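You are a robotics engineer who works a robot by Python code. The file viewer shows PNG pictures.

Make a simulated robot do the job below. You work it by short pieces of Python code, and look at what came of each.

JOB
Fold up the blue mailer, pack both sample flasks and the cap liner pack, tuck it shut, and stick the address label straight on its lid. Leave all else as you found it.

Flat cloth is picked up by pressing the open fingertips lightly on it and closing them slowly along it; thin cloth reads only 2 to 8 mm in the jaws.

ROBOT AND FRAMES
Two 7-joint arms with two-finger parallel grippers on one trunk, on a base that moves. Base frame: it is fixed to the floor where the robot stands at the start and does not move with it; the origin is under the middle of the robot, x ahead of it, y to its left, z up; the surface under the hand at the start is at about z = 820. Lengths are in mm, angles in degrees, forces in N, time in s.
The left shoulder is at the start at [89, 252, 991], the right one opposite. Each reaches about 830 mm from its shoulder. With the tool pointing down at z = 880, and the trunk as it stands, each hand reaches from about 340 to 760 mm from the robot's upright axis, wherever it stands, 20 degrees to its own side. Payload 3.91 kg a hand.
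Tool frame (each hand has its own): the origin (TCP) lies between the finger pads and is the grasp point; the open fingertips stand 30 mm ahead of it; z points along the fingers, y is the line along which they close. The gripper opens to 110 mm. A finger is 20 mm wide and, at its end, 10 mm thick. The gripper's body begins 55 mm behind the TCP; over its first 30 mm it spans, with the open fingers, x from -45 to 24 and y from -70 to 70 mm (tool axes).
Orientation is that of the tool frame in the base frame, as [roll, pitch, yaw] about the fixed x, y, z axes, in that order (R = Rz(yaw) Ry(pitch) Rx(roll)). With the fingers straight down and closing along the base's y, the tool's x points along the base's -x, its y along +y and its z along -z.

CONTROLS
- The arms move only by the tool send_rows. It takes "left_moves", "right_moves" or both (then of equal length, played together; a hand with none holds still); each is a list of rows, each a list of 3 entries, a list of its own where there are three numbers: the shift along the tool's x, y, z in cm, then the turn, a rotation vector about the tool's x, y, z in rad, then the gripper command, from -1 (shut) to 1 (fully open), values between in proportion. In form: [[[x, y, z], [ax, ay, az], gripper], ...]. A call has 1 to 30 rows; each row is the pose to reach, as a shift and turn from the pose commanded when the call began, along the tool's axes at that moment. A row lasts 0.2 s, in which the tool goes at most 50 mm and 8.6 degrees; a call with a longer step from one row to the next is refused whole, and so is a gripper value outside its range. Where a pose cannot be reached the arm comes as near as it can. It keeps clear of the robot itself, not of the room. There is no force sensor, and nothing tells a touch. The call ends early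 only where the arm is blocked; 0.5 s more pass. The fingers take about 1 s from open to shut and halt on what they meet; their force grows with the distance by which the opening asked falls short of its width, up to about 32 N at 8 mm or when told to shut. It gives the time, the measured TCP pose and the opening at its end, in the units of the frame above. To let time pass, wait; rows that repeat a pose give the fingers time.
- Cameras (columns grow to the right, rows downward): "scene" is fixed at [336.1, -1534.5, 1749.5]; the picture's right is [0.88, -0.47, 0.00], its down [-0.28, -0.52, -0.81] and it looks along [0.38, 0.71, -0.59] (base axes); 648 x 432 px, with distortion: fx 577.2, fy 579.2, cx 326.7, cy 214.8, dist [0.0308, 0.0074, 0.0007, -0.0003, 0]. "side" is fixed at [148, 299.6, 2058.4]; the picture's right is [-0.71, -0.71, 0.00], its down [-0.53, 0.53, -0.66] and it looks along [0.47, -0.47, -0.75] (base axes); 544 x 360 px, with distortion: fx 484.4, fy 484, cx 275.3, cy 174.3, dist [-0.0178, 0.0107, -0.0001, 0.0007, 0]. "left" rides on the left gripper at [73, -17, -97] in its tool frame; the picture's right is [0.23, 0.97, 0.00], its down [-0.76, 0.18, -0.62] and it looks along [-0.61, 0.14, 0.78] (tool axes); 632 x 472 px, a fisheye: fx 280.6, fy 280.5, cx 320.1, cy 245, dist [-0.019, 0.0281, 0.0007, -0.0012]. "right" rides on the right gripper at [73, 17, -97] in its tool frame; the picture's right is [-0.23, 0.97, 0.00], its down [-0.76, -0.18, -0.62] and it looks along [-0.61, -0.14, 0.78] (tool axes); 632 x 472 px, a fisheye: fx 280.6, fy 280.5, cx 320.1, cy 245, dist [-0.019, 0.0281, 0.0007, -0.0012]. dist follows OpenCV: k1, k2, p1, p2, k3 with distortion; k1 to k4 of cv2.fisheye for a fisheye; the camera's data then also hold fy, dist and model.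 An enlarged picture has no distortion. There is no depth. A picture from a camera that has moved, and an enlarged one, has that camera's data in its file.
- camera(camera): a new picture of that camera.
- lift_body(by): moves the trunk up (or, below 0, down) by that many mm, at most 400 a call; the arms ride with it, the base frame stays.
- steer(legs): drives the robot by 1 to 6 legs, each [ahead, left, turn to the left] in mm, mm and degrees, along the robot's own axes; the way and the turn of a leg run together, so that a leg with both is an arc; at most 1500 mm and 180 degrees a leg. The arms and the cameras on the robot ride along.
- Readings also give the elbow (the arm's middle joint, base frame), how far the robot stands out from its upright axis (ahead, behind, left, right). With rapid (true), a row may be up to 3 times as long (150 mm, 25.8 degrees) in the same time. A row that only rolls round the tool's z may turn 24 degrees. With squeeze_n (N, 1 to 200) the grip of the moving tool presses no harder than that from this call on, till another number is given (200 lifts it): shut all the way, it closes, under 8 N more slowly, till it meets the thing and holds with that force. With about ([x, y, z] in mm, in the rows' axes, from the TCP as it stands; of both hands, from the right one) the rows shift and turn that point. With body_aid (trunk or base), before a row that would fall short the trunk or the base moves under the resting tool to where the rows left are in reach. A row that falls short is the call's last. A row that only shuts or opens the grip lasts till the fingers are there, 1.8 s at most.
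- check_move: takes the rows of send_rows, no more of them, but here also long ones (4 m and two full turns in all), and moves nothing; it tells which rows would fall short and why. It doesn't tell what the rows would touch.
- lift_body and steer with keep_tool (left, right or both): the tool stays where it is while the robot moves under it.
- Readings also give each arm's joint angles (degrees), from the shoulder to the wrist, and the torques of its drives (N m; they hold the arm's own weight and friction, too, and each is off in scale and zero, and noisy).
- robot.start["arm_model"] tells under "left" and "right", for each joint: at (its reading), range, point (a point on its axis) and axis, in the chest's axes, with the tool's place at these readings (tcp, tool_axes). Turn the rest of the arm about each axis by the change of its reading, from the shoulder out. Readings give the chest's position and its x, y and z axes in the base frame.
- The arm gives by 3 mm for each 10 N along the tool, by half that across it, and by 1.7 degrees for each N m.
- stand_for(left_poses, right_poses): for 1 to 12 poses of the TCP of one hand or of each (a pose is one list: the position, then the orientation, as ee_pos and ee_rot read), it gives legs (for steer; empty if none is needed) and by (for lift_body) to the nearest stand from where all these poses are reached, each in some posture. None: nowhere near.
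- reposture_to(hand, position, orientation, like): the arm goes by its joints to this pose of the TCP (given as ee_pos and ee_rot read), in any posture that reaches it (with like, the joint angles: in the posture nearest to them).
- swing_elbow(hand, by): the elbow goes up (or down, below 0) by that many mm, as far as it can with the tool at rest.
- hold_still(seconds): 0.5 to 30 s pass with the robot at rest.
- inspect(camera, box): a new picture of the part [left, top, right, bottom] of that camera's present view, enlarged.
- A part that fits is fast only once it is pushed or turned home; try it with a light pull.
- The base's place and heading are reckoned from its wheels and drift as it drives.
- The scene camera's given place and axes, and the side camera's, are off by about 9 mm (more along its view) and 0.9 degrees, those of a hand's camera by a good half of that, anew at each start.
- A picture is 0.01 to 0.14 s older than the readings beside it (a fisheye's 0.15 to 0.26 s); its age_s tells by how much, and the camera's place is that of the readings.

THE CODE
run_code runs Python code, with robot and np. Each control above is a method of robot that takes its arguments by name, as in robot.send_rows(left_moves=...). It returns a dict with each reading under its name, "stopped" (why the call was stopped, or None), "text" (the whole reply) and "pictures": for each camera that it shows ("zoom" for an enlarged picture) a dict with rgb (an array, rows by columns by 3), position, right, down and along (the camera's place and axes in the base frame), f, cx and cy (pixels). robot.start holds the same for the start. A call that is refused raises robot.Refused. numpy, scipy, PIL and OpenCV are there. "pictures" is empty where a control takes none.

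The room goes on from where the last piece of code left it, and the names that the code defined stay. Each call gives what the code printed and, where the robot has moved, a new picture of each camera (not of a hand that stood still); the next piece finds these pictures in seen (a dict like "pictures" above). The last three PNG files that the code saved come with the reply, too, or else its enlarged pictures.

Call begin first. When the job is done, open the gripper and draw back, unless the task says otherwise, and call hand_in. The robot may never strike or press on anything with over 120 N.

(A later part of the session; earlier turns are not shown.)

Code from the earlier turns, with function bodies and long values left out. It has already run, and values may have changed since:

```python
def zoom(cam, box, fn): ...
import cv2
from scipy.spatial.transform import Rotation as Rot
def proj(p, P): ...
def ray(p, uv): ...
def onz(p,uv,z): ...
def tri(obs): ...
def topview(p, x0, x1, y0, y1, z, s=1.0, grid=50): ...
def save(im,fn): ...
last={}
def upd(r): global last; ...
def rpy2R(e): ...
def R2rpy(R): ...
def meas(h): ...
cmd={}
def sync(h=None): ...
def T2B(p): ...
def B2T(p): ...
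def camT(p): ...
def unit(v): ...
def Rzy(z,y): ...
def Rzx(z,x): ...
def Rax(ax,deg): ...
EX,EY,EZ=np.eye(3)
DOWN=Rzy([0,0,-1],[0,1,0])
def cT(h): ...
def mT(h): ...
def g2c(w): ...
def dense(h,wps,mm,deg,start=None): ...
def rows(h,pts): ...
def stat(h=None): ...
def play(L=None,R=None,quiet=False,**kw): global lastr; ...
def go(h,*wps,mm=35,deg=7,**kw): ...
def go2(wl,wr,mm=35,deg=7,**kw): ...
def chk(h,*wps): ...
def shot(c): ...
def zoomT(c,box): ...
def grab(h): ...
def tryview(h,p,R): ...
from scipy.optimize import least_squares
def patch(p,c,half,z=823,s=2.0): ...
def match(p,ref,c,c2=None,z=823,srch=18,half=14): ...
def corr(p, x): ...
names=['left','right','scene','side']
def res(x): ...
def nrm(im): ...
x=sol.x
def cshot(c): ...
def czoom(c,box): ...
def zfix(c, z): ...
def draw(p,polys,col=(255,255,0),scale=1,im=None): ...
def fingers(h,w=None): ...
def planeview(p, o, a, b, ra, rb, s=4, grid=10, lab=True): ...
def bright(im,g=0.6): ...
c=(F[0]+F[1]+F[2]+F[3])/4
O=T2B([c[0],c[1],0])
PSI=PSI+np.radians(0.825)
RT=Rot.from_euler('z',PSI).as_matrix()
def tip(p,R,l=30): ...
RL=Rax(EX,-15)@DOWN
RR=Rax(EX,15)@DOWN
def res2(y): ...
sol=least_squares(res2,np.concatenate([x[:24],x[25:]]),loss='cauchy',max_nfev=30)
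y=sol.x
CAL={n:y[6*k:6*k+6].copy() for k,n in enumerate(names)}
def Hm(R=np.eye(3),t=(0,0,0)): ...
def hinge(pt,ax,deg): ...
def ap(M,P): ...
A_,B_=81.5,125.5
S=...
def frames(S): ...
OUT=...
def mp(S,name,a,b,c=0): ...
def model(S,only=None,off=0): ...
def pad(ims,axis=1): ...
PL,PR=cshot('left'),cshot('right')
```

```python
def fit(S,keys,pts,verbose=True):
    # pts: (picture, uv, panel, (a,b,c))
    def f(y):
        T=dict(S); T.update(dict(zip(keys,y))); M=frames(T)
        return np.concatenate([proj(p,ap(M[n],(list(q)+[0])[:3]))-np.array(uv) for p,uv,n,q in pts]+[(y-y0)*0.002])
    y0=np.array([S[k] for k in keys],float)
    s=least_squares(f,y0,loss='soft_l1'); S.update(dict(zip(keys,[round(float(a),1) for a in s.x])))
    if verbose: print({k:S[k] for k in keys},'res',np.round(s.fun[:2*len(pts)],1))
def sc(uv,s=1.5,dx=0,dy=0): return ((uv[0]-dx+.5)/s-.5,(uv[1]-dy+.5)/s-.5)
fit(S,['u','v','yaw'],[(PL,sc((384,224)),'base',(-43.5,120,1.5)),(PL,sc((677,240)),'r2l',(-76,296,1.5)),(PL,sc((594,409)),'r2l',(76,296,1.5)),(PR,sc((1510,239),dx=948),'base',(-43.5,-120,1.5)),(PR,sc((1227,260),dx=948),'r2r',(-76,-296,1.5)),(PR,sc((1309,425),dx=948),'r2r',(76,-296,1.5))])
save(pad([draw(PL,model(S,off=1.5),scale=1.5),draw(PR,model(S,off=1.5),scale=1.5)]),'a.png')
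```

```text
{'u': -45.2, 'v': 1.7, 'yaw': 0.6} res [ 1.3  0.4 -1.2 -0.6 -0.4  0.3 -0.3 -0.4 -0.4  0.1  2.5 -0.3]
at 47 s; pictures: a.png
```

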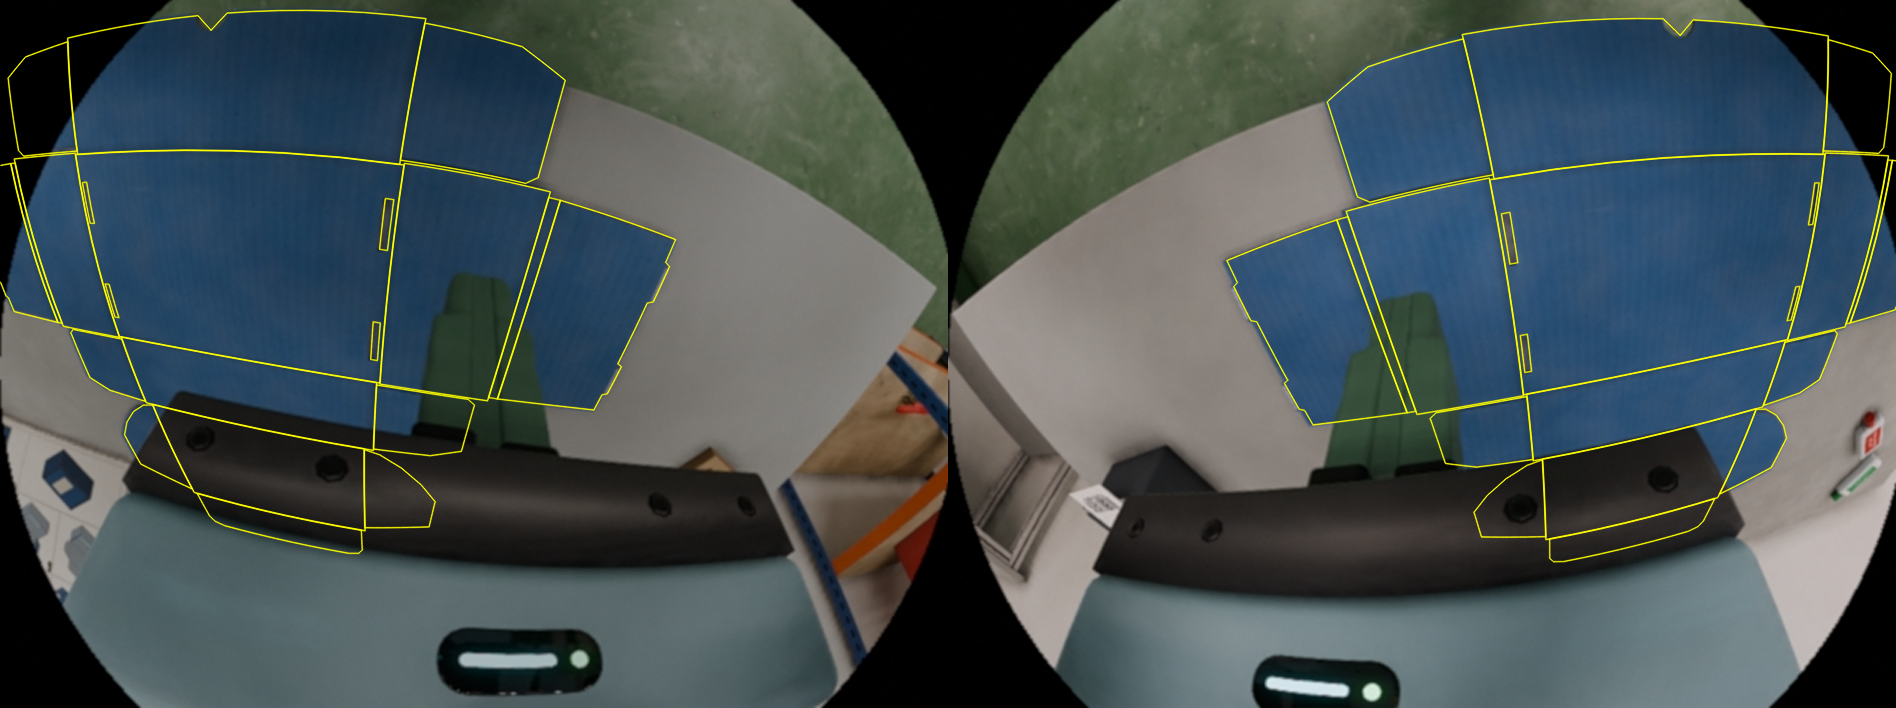

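```python
AM=robot.start['arm_model']
def chestT():
    return Hm(RT.T@np.array(last['chest axes']).T,B2T(last['chest position']))
def fk(h,q,C=None,full=False):
    m=AM[h]; M=chestT() if C is None else C; pts=[]
    for i in range(7):
        pts.append(ap(M,m['point'][i])); M=M@hinge(m['point'][i],m['axis'][i],q[i]-m['at'][i])
    p=ap(M,m['tcp']); R=M[:3,:3]@np.array(m['tool_axes']).T
    return (p,R,pts) if full else (p,R)
def ik(h,p,R,q0=None,C=None,w=0.02):
    q0=np.array(last[h+'_joint angles'] if q0 is None else q0,float); rg=np.array(AM[h]['range']); q0=np.clip(q0,rg[:,0]+1.1,rg[:,1]-1.1)
    def f(q):
        a,b=fk(h,q,C); return np.concatenate([a-p,np.degrees(Rot.from_matrix(b@R.T).as_rotvec())*3,w*(q-q0)])
    s=least_squares(f,q0,bounds=(rg[:,0]+1,rg[:,1]-1),max_nfev=60); return s.x,float(np.linalg.norm(s.fun[:6]))
def iktrace(h,poses,q0=None,C=None):
    for p,R in poses:
        q0,e=ik(h,np.asarray(p,float),R,q0,C); pts=fk(h,q0,C,True)[2]
        print(np.round(p),'q',np.round(q0).astype(int),'e %.1f'%e,'elb',np.round(pts[3]),'wr',np.round(pts[5]))
    return q0
print(fk('left',last['left_joint angles'])[0],mT('left')[0])
def arc(p,R,pt,ax,angs): 
    return [(ap(hinge(pt,ax,a),p),Rax(ax,a)@R) for a in angs]
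a=np.radians(30); RP=Rzy([np.cos(a),-np.sin(a),0],[0,0,1])
pre=np.array([-260,90,821.5]); 
path=[([-230,170,950],Rax(EY,45)@RP),(pre,RP),([-218,60,821.5],RP),([-255,60,821.5],RP)]+arc([-255,60,821.5],RP,[-175,0,821.5],EY,[30,60,90,120])
iktrace('left',path); chk('left',*path)
```

```text
[-110.5  170.4  958.6] [-110.8  170.3  959.4]
[-230  170  950] q [128  65 -69 143  80 -65 -20] e 26.5 elb [-386.  557. 1007.] wr [-312.  268. 1085.]
[-260.   90.  822.] q [ 77  46 -95 143 -58 -68  -2] e 23.6 elb [-391.  485.  796.] wr [-415.  178.  791.]
[-218.   60.  822.] q [ 84  41 -92 142 -41 -70  -7] e 0.0 elb [-354.  462.  806.] wr [-383.  155.  822.]
[-255.   60.  822.] q [ 76  39 -92 143 -50 -71 -10] e 12.3 elb [-377.  454.  777.] wr [-415.  149.  806.]
[-244.   60.  862.] q [ 84  24 -59 143  19 -94 -24] e 48.8 elb [-313.  379.  789.] wr [-342.  123.  959.]
[-215.   60.  891.] q [  88   21  -41  138   54 -105  -16] e 0.0 elb [-292.  369.  811.] wr [-297.  155. 1033.]
[-175.   60.  902.] q [  93   14  -33  113   77 -113  -13] e 0.0 elb [-268.  334.  833.] wr [-175.  155. 1066.]
[-135.   60.  891.] q [ 100   13  -38   84   97 -114  -12] e 0.0 elb [-250.  322.  865.] wr [ -53.  155. 1033.]
left left hand would fall short: row 2, 3, 4, 5, 6, 7 (row 2: joint 4 at its end (1 is at the shoulder); short by 25.0 mm and 23.0 degrees; another posture of the arm reaches the last pose; with body_aid the robot looks for a place from which the rows are in reach)
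at 47 s; pictures: scene, side
```

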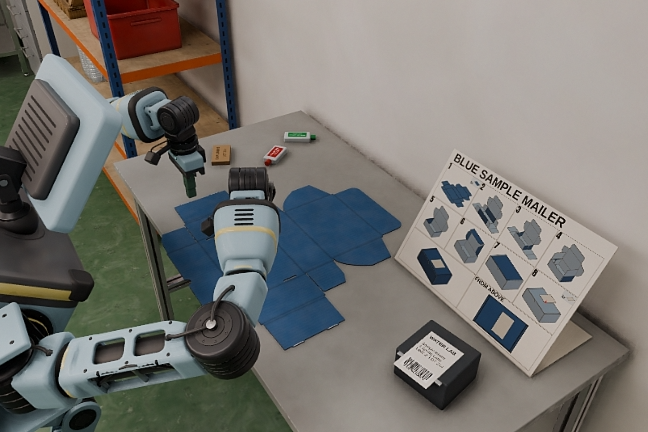

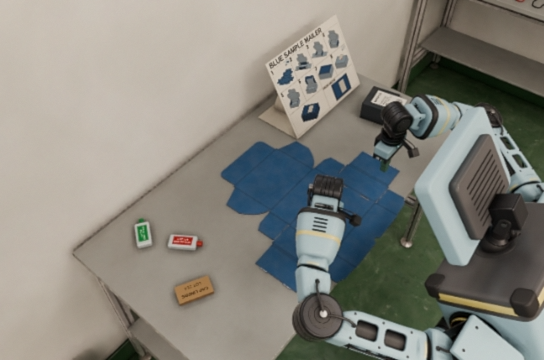

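```python
r=upd(robot.lift_body(by=140)); sync(); print(r['text']); print(chestT().round(2)); stat()
path=[([-230,170,950],Rax(EY,45)@RP),(pre,RP),([-218,60,821.5],RP),([-255,60,821.5],RP)]+arc([-255,60,821.5],RP,[-175,0,821.5],EY,[30,60,90,120])
iktrace('left',path); chk('left',*path)
```

```text
time: 49.6
left_ee_pos: [593.0, -329.3, 1098.2]
left_ee_rot: [179.9, 0.2, -174.3]
left_grip_width: 0.1
left_joint angles: [121.8, 27.6, -66.6, 86.8, 92.0, -115.3, 60.7]
left_joint torques: [19.27, 0.81, 7.34, 0.48, 0.05, -0.1, 0.06]
left_elbow: [408.5, -118.8, 1155.7]
right_ee_pos: [630.5, -667.1, 1098.7]
right_ee_rot: [180.0, -0.1, -174.1]
right_grip_width: 0.1
right_joint angles: [121.8, 31.2, -66.7, 87.0, 92.4, -115.3, 56.5]
right_joint torques: [17.67, -1.31, 7.72, 1.33, 0.28, 0.2, 0.05]
right_elbow: [473.2, -899.0, 1154.7]
trunk travel left (down, up): [-390.0, 124.0]
robot x, y, heading: [79.7, -535.1, 5.2]
stands out: [592.0, 295.0, 460.0, 479.0]
chest position: [122.9, -529.9, 1133.4]
chest axes: [[0.8795, 0.082, -0.4688], [-0.0929, 0.9957, 0.0], [0.4668, 0.0435, 0.8833]]
[[   0.9    0.     0.5 -599.2]
 [  -0.     1.    -0.    18.4]
 [  -0.5    0.     0.9 1133.4]
 [   0.     0.     0.     1. ]]
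left p [-111.1  170.3 1098.2] err [0. 0. 0.] rerr [0. 0. 0.] w 0.1 q [ 122   28  -67   87   92 -115   61] elb [-273.  398. 1156.]
right p [-108.1 -169.6 1098.7] err [0. 0. 0.] rerr [0. 0. 0.] w 0.1 q [ 122   31  -67   87   92 -115   56] elb [-288. -384. 1155.]
[-230  170  950] q [ 97  67 -81 143  43 -50 -15] e 16.6 elb [-426.  563. 1072.] wr [-325.  271. 1067.]
[-260.   90.  822.] q [  68   44 -104  125  -66  -65   15] e 0.0 elb [-417.  478.  919.] wr [-425.  185.  822.]
[-218.   60.  822.] q [  71   38 -101  119  -60  -63   15] e 0.0 elb [-391.  449.  914.] wr [-383.  155.  822.]
[-255.   60.  822.] q [  68   38 -103  123  -63  -66   12] e 0.0 elb [-405.  452.  905.] wr [-420.  155.  822.]
[-244.   60.  862.] q [ 83  40 -98 138 -13 -68   5] e 0.0 elb [-358.  462.  963.] wr [-387.  155.  944.]
[-215.   60.  891.] q [ 97  41 -86 132  42 -63  -1] e 0.0 elb [-324.  462. 1027.] wr [-297.  155. 1033.]
[-175.   60.  902.] q [ 97  35 -74 108  85 -70 -20] e 0.0 elb [-304.  433. 1029.] wr [-175.  155. 1066.]
[-135.   60.  891.] q [ 96  22 -69  74 108 -90 -32] e 0.0 elb [-278.  365. 1014.] wr [ -53.  155. 1033.]
left left hand would fall short: row 2, 3, 4, 5, 6 (row 2: joint 4 at its end (1 is at the shoulder); short by 33.0 mm and 19.0 degrees; another posture of the arm reaches the last pose; with body_aid the robot looks for a place from which the rows are in reach)
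at 50 s; pictures: scene, right, left, side
```

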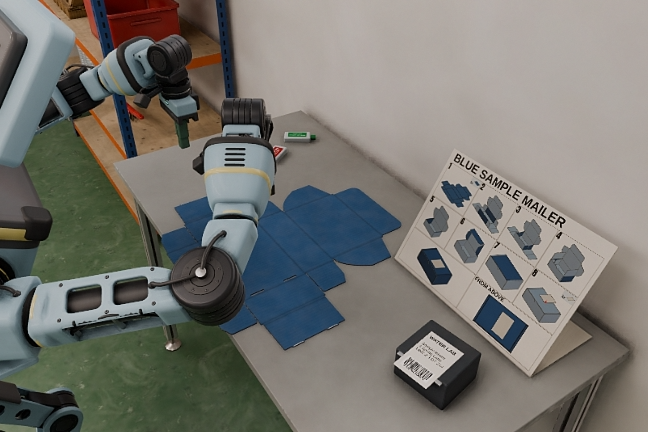

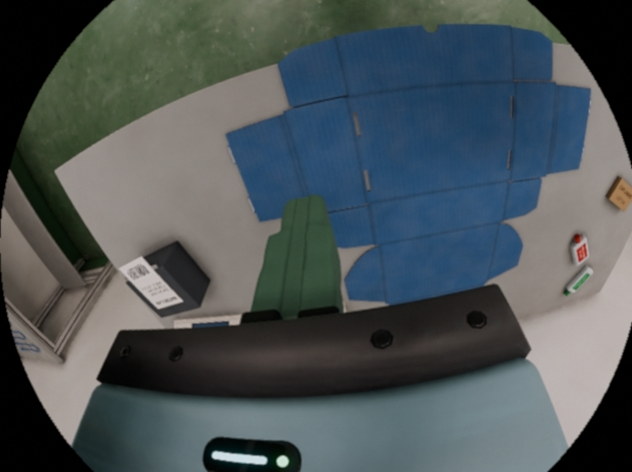

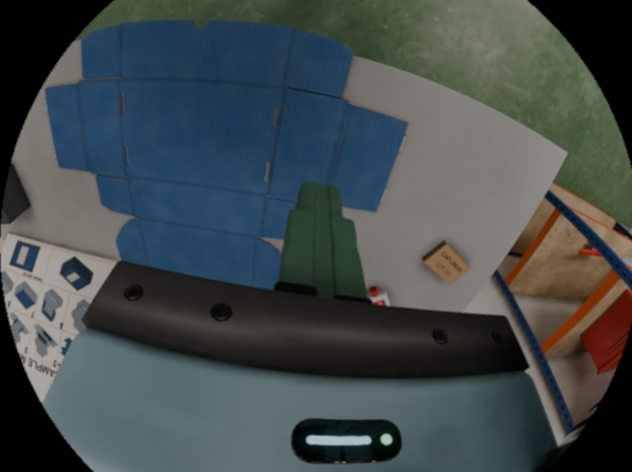

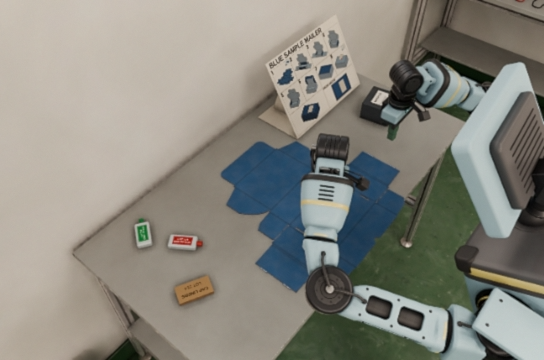

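```python
RPARK=([-200,-400,930],Rax(EZ,60)@Rax(EY,-25)@DOWN,110)
chk('right',RPARK)
path=[([-130,100,950],Rax(EY,70)@RP,50),([-220,60,880],Rax(EY,40)@RP),([-270,70,830],Rax(EY,5)@RP),([-260,80,821.5],RP)]
iktrace('left',[w[:2] for w in path]); chk('left',*path)
```

```text
right every row is in reach
[-130  100  950] q [101  42 -72 114  74 -66 -25] e 0.0 elb [-320.  469. 1054.] wr [-186.  195. 1105.]
[-220   60  880] q [ 76  40 -78 136  10 -67  -9] e 0.0 elb [-371.  460.  945.] wr [-346.  155.  986.]
[-270   70  830] q [ 60  42 -95 129 -59 -62   6] e 0.0 elb [-437.  469.  897.] wr [-434.  165.  844.]
[-260.   80.  822.] q [ 60  43 -96 124 -67 -61  11] e 0.0 elb [-439.  473.  899.] wr [-425.  175.  822.]
left every row is in reach
at 50 s; pictures: scene, side
```

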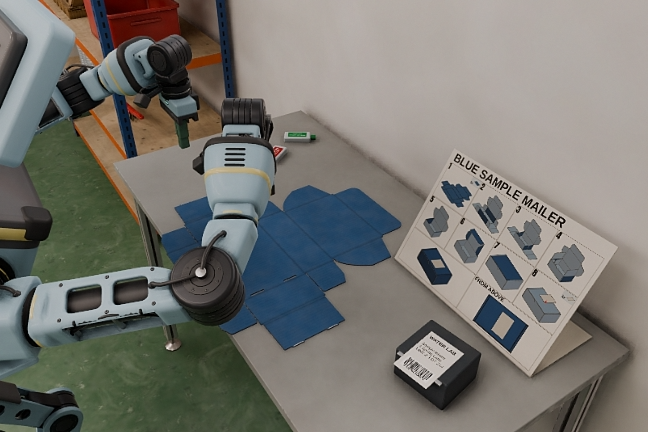

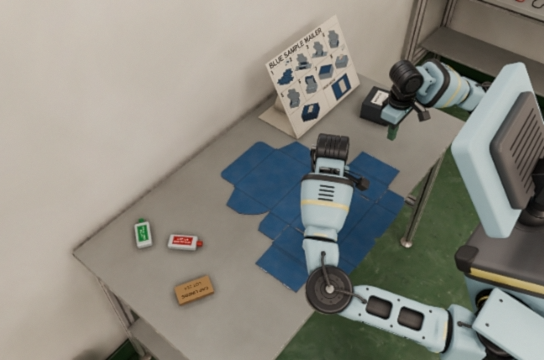

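```python
go('right',RPARK)
go('left',*path)
z=czoom('scene',[120,170,330,310]); save(draw(z,model(S,off=1.5)+fingers('left')),'a.png')
```

```text
right p [-201.6 -400.6  931.8] err [-1.6 -0.6  1.8] rerr [0.1 0.  0. ] w 109.5 q [ 99  86 -74 110 104 -68 -40] elb [-537. -565. 1115.]
left p [-259.3   78.6  822.4] err [ 0.7 -1.4  0.9] rerr [-0.2  0.   0.4] w 50.1 q [ 61  42 -97 124 -67 -61  12] elb [-436.  472.  903.]
at 58 s; pictures: scene, right, left, side, a.png
```

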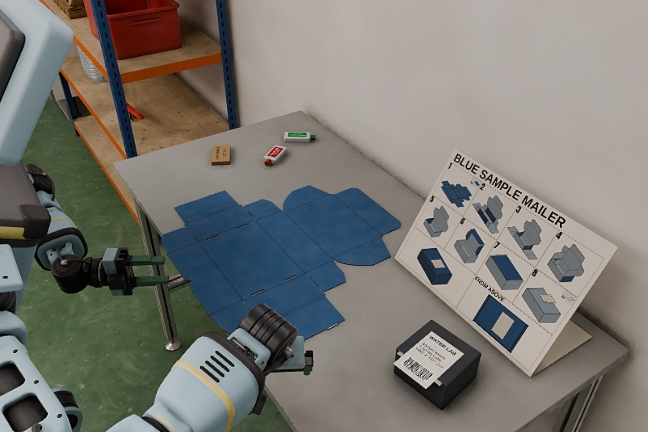

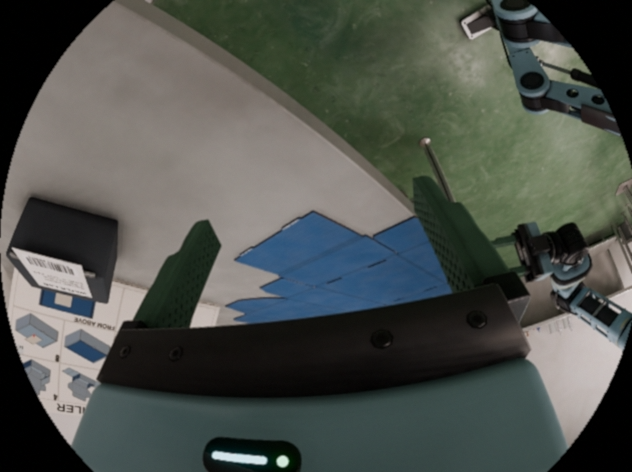

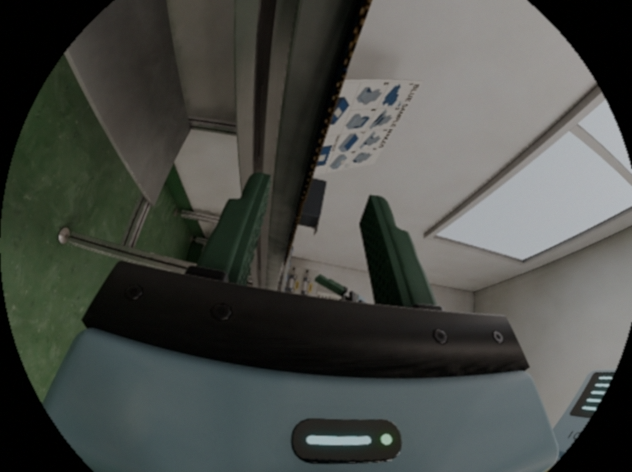

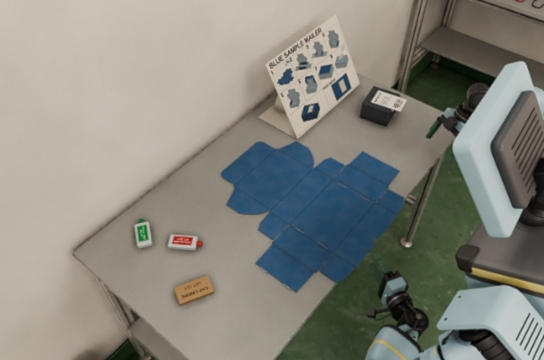

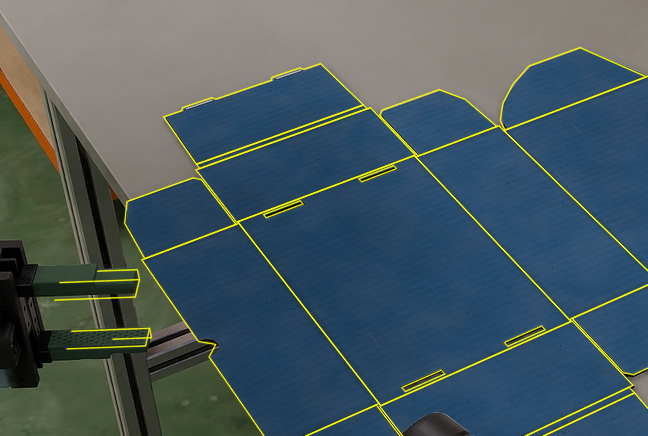

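```python
go('left',([-226,52,821.5],RP),mm=15)
go('left',(None,None,0)); 
go('left',([-271,52,821.5],RP),mm=8)
go('left',(None,None,30))
go('left',([-243,55,821.5],RP),mm=10)
S['u']-=45
z=czoom('scene',[110,170,410,370]); save(draw(z,model(S,off=1.5)+fingers('left')),'a.png')
```

```text
left p [-224.2   52.2  823.9] err [1.8 0.2 2.4] rerr [-0.2  0.1  0.4] w 50.1 q [ 63  37 -94 119 -62 -59  10] elb [-419.  444.  895.]
left p [-224.2   52.2  823.8] err [1.8 0.2 2.3] rerr [-0.2  0.1  0.4] w 2.5 q [ 63  37 -94 119 -62 -59  10] elb [-419.  444.  895.]
left p [-269.7   51.6  822.6] err [ 1.3 -0.4  1.1] rerr [-0.1  0.2  0.3] w 2.5 q [ 59  38 -97 123 -66 -64   7] elb [-431.  448.  887.]
left p [-270.6   51.7  823. ] err [ 0.4 -0.3  1.5] rerr [-0.1  0.2  0.3] w 30.6 q [ 59  38 -97 123 -65 -64   7] elb [-433.  447.  886.]
left p [-241.9   54.   823.1] err [ 1.1 -1.   1.6] rerr [-0.1  0.2  0.3] w 30.6 q [ 62  38 -96 121 -63 -61  10] elb [-420.  450.  891.]
at 63 s; pictures: scene, left, side, a.png
```

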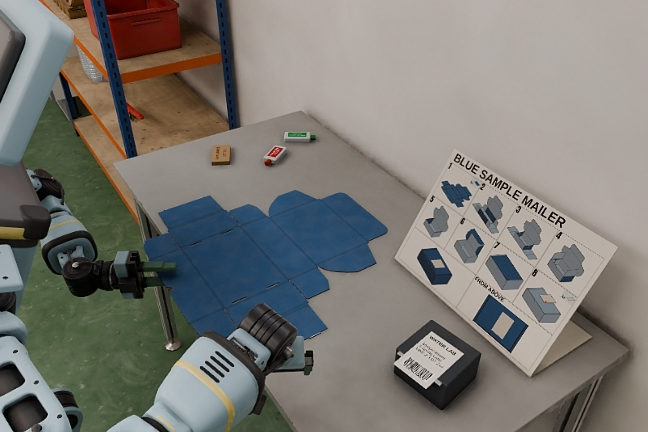

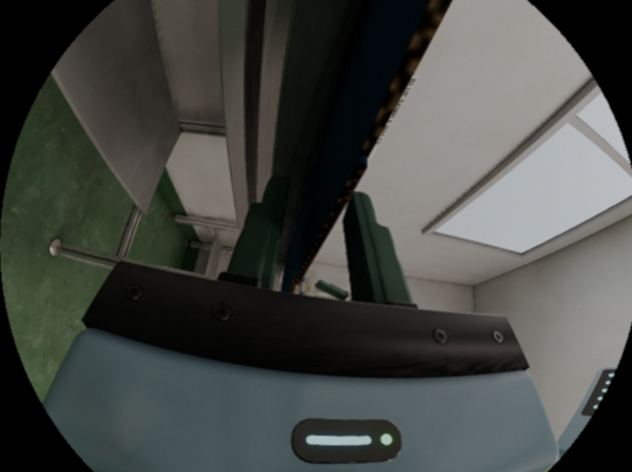

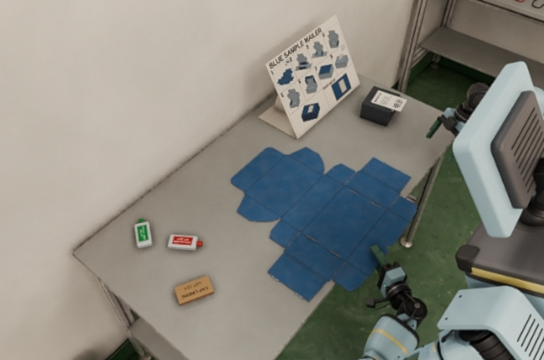

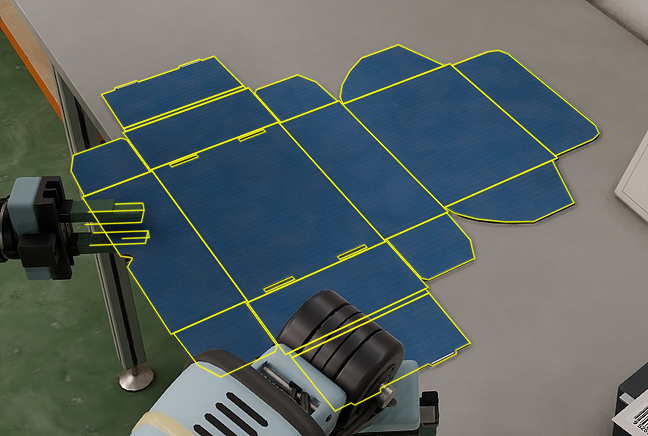

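```python
def trim(h,k=0.8):
    p,R=meas(h); pc,Rc=cmd[h]
    cmd[h]=(pc+k*(p-pc), Rot.from_rotvec(k*Rot.from_matrix(R@Rc.T).as_rotvec()).as_matrix()@Rc)
trim('left')
go('left',([-243,55,821.5],RP)); go('left',(None,None,0))
p0,R0=cT('left'); hp=[S['u']-A_,0,821.5]
go('left',*arc(p0,R0,hp,EY,np.arange(5,91,5)))
S['front']=90
z=czoom('scene',[110,150,410,350]); save(draw(z,model(S,off=1.5)+fingers('left')),'a.png')
go('left',(None,None,80)); robot.hold_still(seconds=1)
z=czoom('scene',[110,150,410,350]); save(draw(z,model(S,off=1.5)+fingers('left')),'b.png')
```

```text
left p [-242.3   55.3  822.3] err [0.7 0.3 0.8] rerr [-0.1  0.2 -0. ] w 30.6 q [ 62  38 -96 121 -63 -61  10] elb [-420.  452.  891.]
left p [-242.3   55.2  822.2] err [0.7 0.2 0.7] rerr [ 0.   0.2 -0.3] w 2.4 q [ 62  38 -96 121 -63 -61  10] elb [-418.  450.  897.]
left p [-172.6   54.1  893.6] err [-0.9 -0.9  0.8] rerr [-0.6 -0.4  0. ] w 2.4 q [ 96  34 -75 107  84 -68 -21] elb [-302.  428. 1029.]
left p [-172.2   54.1  893.6] err [-0.5 -0.9  0.8] rerr [-0.2 -0.3 -0.1] w 80.0 q [ 96  34 -75 107  84 -69 -21] elb [-301.  427. 1026.]
at 70 s; pictures: scene, left, side, a.png, b.png
```

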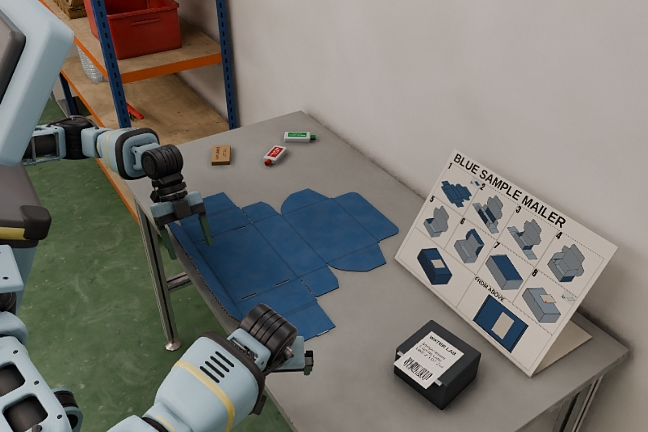

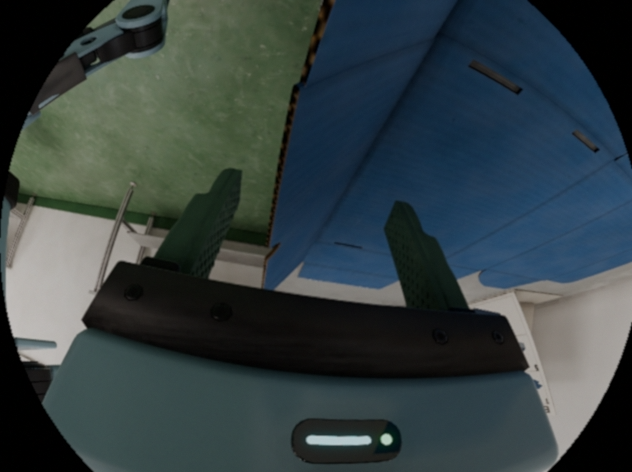

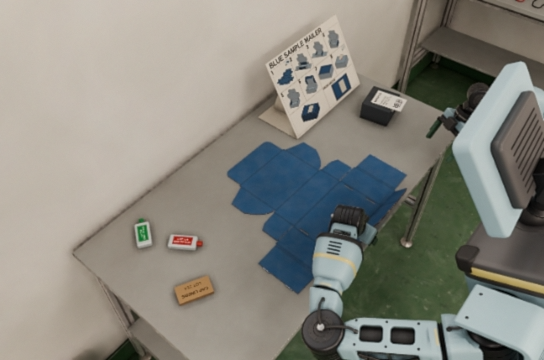

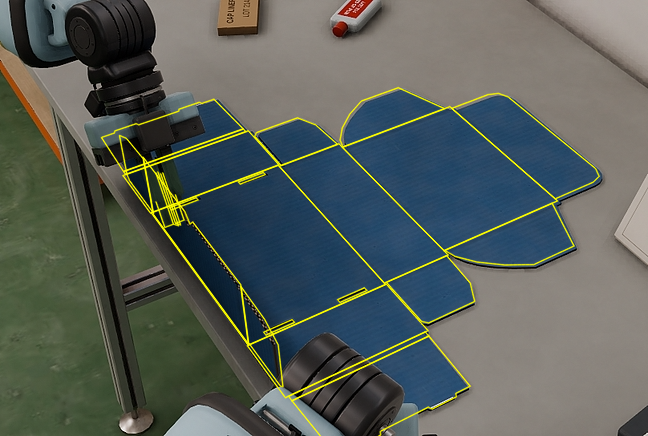

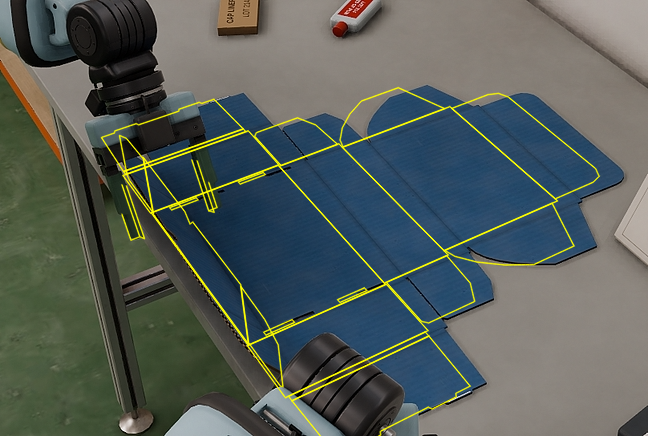

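```python
Z1=czoom('scene',[140,170,410,350]); PL=cshot('left')
save(cv2.resize(bright(Z1['rgb'],0.7),None,fx=2,fy=2,interpolation=cv2.INTER_CUBIC),'a.png')
save(cv2.resize(bright(PL['rgb'],0.7),None,fx=2,fy=2,interpolation=cv2.INTER_CUBIC),'b.png')
```

```text
at 70 s; pictures: a.png, b.png
```

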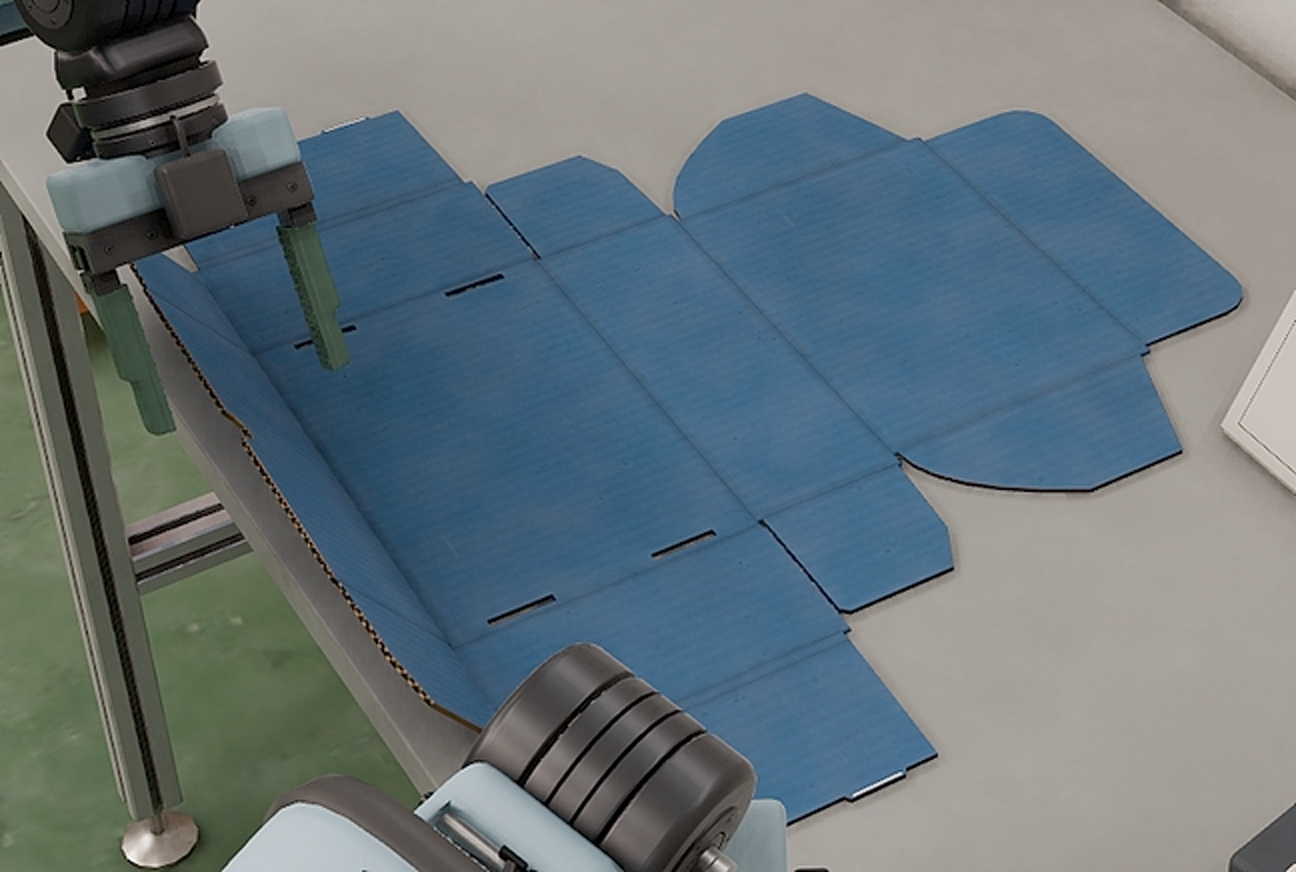

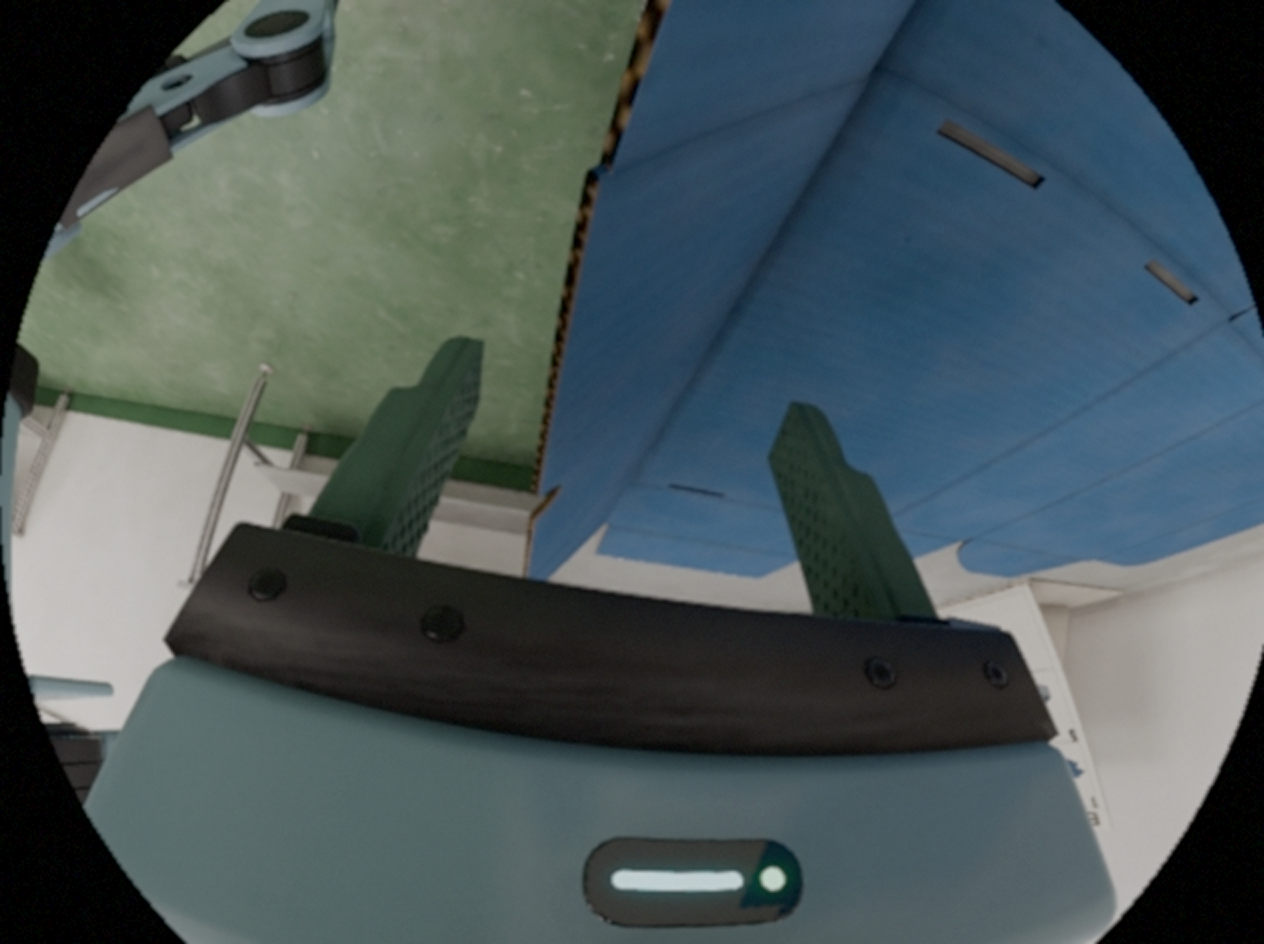

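```python
s2=lambda x,y,dx=0,dy=0: sc((x,y),2,dx,dy)
fit(S,['u','v','yaw','front'],[(Z1,s2(399,111),'r2l',(76,296,1.5)),(Z1,s2(937,754),'r2r',(76,-296,1.5)),(Z1,s2(521,609),'base',(-43.5,-120,1.5)),(Z1,s2(684,544),'base',(43.5,-120,1.5)),(Z1,s2(474,285),'base',(43.5,120,1.5)),(Z1,s2(1181,451),'wr',(290,-188,1.5)),
 (PL,s2(990,153),'base',(-43.5,120,1.5)),(PL,s2(590,172),'front',(-164.5,123,0)),(PL,s2(533,492),'front',(-164.5,10,0)),(Z1,s2(222,411),'front',(-164.5,10,0))])
save(pad([draw(Z1,model(S,off=1.5)),draw(PL,model(S,off=1.5))]),'a.png')
```

```text
{'u': -63.4, 'v': -2.0, 'yaw': -1.6, 'front': 53.1} res [-1.5 -0.6  0.3  0.8  0.1  2.6  0.2  1.8 -0.6  0.1 -0.8  0.4  1.8 -0.3 -0.1 -0.2  1.3  0.2  0.8  3.3]
at 70 s; pictures: a.png
```

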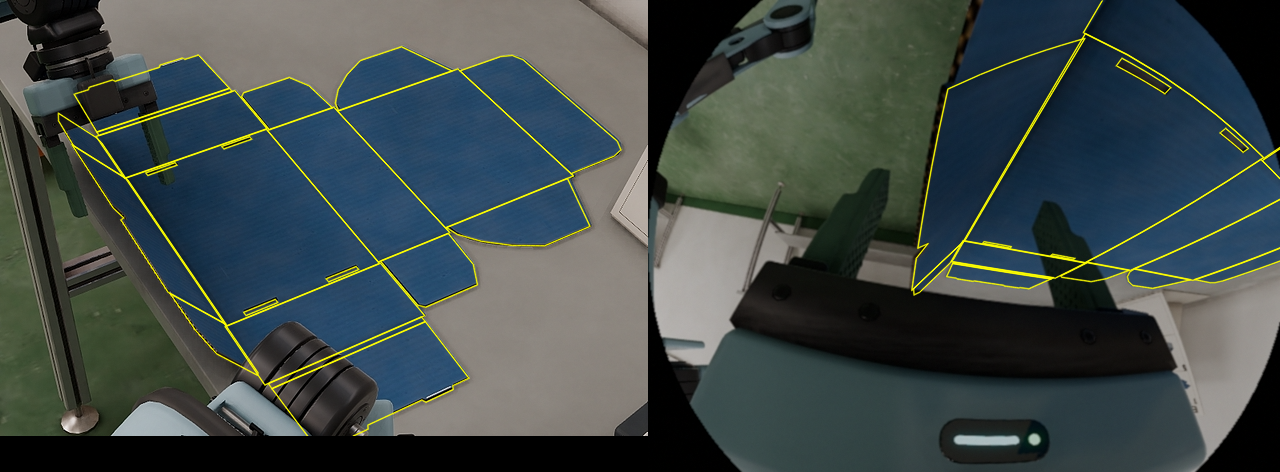

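```python
def W(S,**kw): T=dict(S); T.update(kw); return T
def pose(S,panel,G):
    M=frames(S)[panel]@G; return M[:3,3],M[:3,:3]
def sweep(S,panel,G,key,a0,a1,step=5):
    n=max(1,int(np.ceil(abs(a1-a0)/step)))
    return [pose(W(S,**{key:a}),panel,G) for a in np.linspace(a0,a1,n+1)[1:]]
GF=Hm(RP,[-153,55,0])
path=[pose(S,'front',GF)]+sweep(S,'front',GF,'front',53,130,20)
iktrace('left',path); chk('left',*path)
```

```text
[-186.   56.  879.] q [ 84  39 -76 127  34 -63 -13] e 0.0 elb [-343.  455.  978.] wr [-282.  154. 1010.]
[-165.   56.  890.] q [ 89  35 -71 115  63 -67 -21] e 0.0 elb [-320.  437.  998.] wr [-213.  152. 1046.]
[-141.   55.  893.] q [ 92  29 -67  98  84 -77 -29] e 0.0 elb [-300.  405. 1002.] wr [-134.  150. 1057.]
[-118.   55.  888.] q [ 93  20 -64  75  98 -89 -35] e 0.0 elb [-280.  358. 1005.] wr [ -57.  148. 1042.]
[-97.  54. 876.] q [  96    8  -63   44  105 -103  -43] e 0.0 elb [-264.  285. 1017.] wr [  11.  146. 1002.]
left every row is in reach
at 70 s; pictures: scene, side
```

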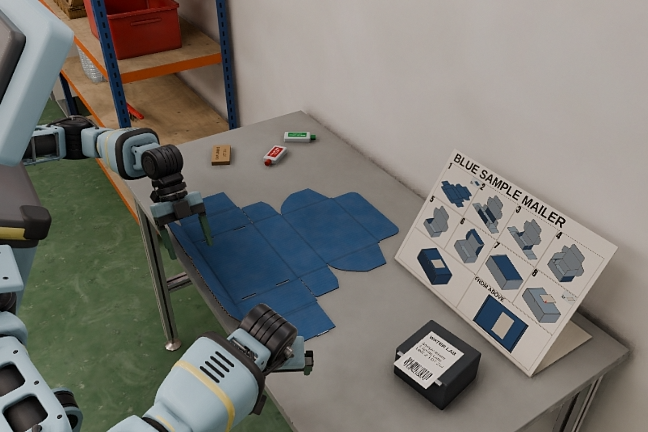

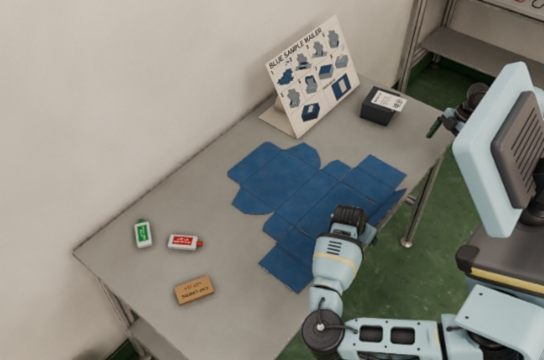

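```python
go('left',pose(S,'front',GF)); go('left',(None,None,0))
S.update(u=-100,v=0,yaw=0)
go('left',pose(S,'front',GF),mm=8,deg=1)
go('left',*sweep(S,'front',GF,'front',53,125)); robot.hold_still(seconds=1)
z=czoom('scene',[110,150,410,350]); save(draw(z,model(W(S,front=125),off=1.5)+fingers('left')),'a.png')
go('left',*sweep(S,'front',GF,'front',125,85))
go('left',(None,None,50)); robot.hold_still(seconds=1)
S['front']=85
z=czoom('scene',[110,150,410,350]); PL=cshot('left'); save(pad([draw(z,model(S,off=1.5)),draw(PL,model(S,off=0))]),'b.png')
```

```text
left p [-186.    56.8  879.4] err [0.3 0.4 0.7] rerr [-0.2 -0.2 -0.3] w 80.0 q [ 89  40 -82 127  34 -60  -9] elb [-334.  460.  998.]
left p [-186.    56.7  879.3] err [0.3 0.3 0.6] rerr [-0.3 -0.2 -0.2] w 2.6 q [ 89  40 -82 127  34 -60  -9] elb [-334.  460.  998.]
left p [-224.    55.5  879.6] err [0.4 0.5 0.9] rerr [-0.2 -0.2  0.1] w 2.6 q [ 86  40 -82 134  28 -67  -3] elb [-343.  454.  980.]
left p [-139.9   53.4  881. ] err [ 0.6 -1.6  0.9] rerr [-0.1 -0.4  0.1] w 2.6 q [ 96  20 -72  71 112 -90 -32] elb [-275.  354. 1015.]
left p [-186.8   54.1  893.8] err [ 0.9 -0.9  1.1] rerr [-0.  -0.  -0.3] w 2.6 q [ 96  36 -76 113  78 -68 -17] elb [-306.  440. 1023.]
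left p [-186.8   54.1  893.7] err [ 0.9 -0.9  1. ] rerr [-0.1 -0.  -0.3] w 50.3 q [ 96  36 -76 113  78 -67 -17] elb [-309.  439. 1025.]
at 83 s; pictures: scene, left, side, a.png, b.png
```

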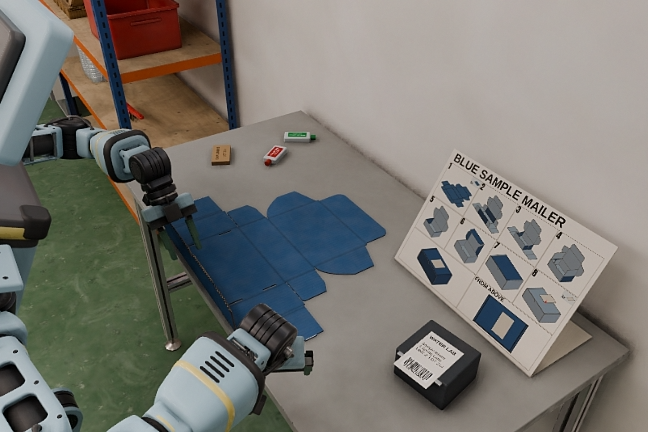

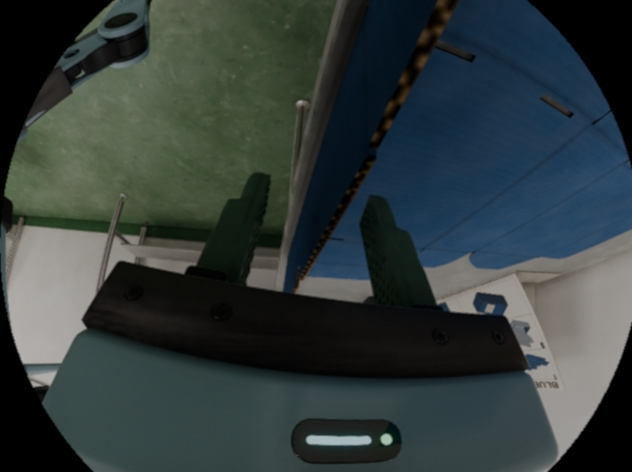

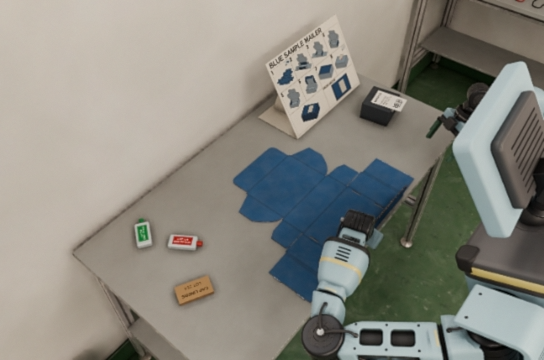

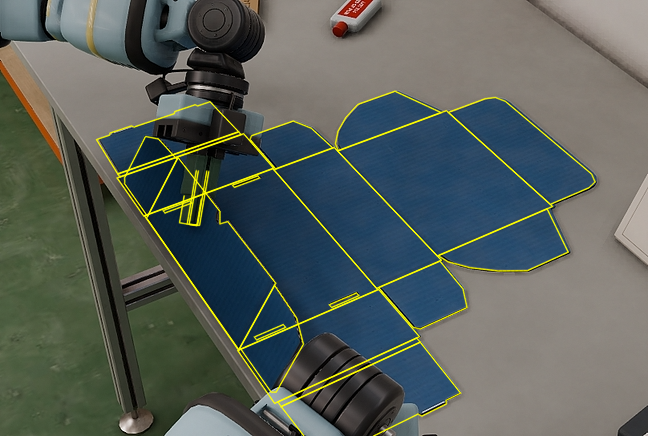

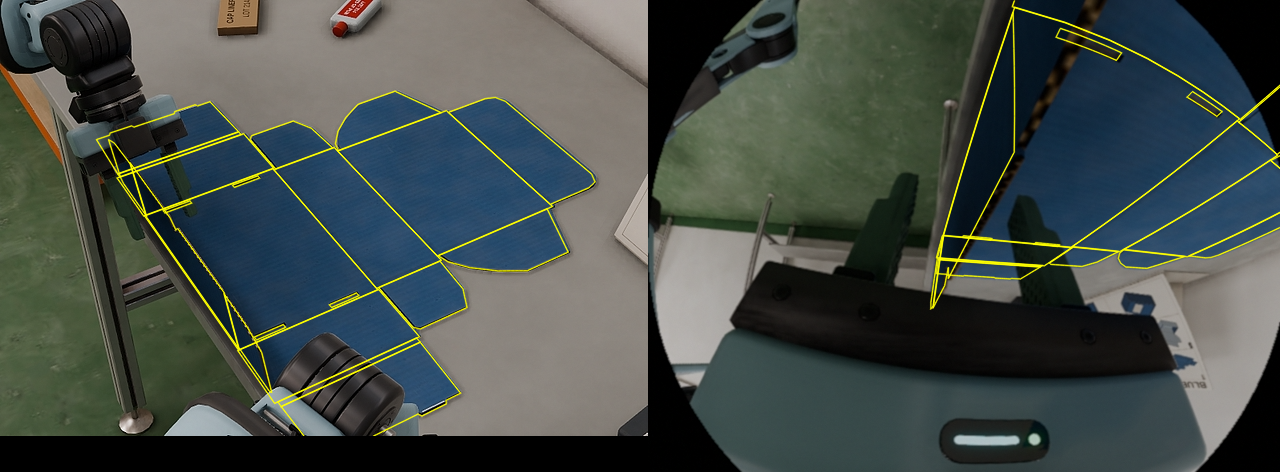

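```python
p,R=cT('left'); go('left',(p-R[:,2]*90,R))
r=upd(robot.steer(legs=[[110,0,0]])); sync(); print(last['robot x, y, heading'],last['stands out']); print(chestT()[:3,3]); stat()
def cview(c):
    return corr(camT(seen[c]),CAL[c])
PL=cshot('left'); z=czoom('scene',[110,150,410,350])
save(pad([draw(z,model(S,off=0)),draw(PL,model(S,off=0))]),'b.png')
```

```text
left p [-196.3  100.1  970.6] err [-1.8  0.1  0.2] rerr [-0.1 -0.1 -0.3] w 50.3 q [102  43 -70 119  89 -73 -18] elb [-324.  475. 1065.]
[183.3, -523.9, 5.3] [517.0, 295.0, 531.0, 646.0]
[-491.    18.5 1134. ]
left p [-85.5  99.6 970.6] err [0. 0. 0.] rerr [0. 0. 0.] w 50.3 q [102  43 -70 119  89 -73 -18] elb [-212.  474. 1066.]
right p [ -92.2 -401.3  931.1] err [0. 0. 0.] rerr [0. 0. 0.] w 109.5 q [ 99  86 -74 110 104 -68 -40] elb [-424. -564. 1116.]
at 85 s; pictures: scene, right, left, side, b.png
```

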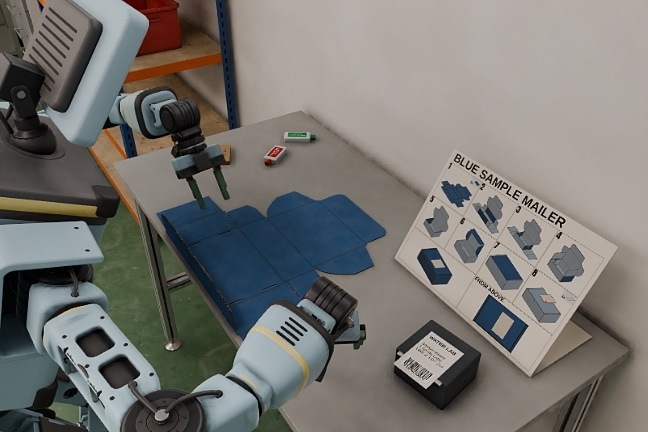

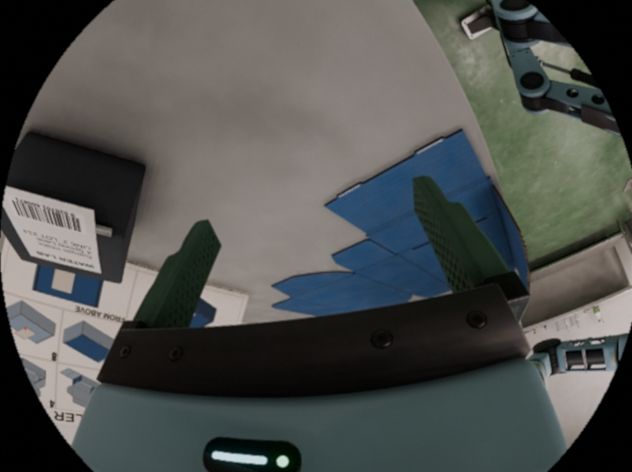

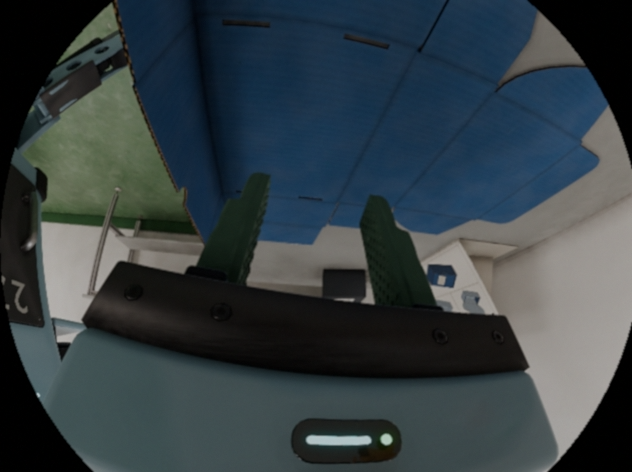

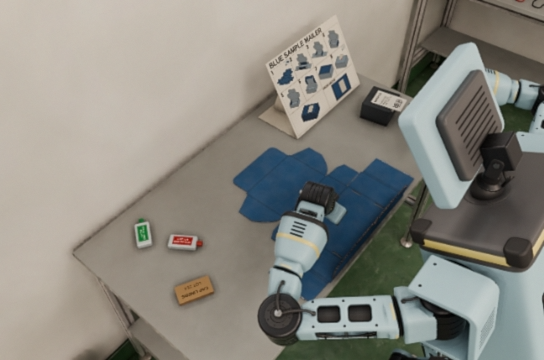

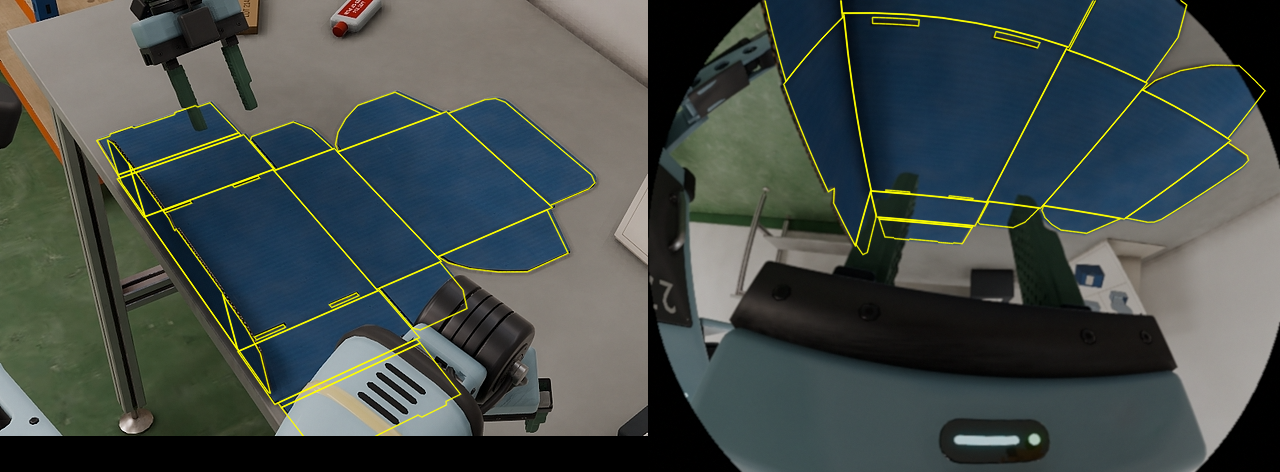

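```python
PR=cshot('right')
ZD=czoom('scene',[385,310,490,415]); ZD2=czoom('side',[340,75,420,135]); ZD3=czoom('right',[0,180,160,340])
save(pad([ZD['rgb'],ZD2['rgb'],ZD3['rgb']]),'a.png')
print([im['rgb'].shape for im in(ZD,ZD2,ZD3)])
from matplotlib.path import Path as MPath
```

```text
[(436, 648, 3), (358, 544, 3), (632, 632, 3)]
Traceback (most recent call last):
  File "code30", line 5, in <module>
    from matplotlib.path import Path as MPath
ModuleNotFoundError: No module named 'matplotlib'
at 85 s; pictures: a.png
```

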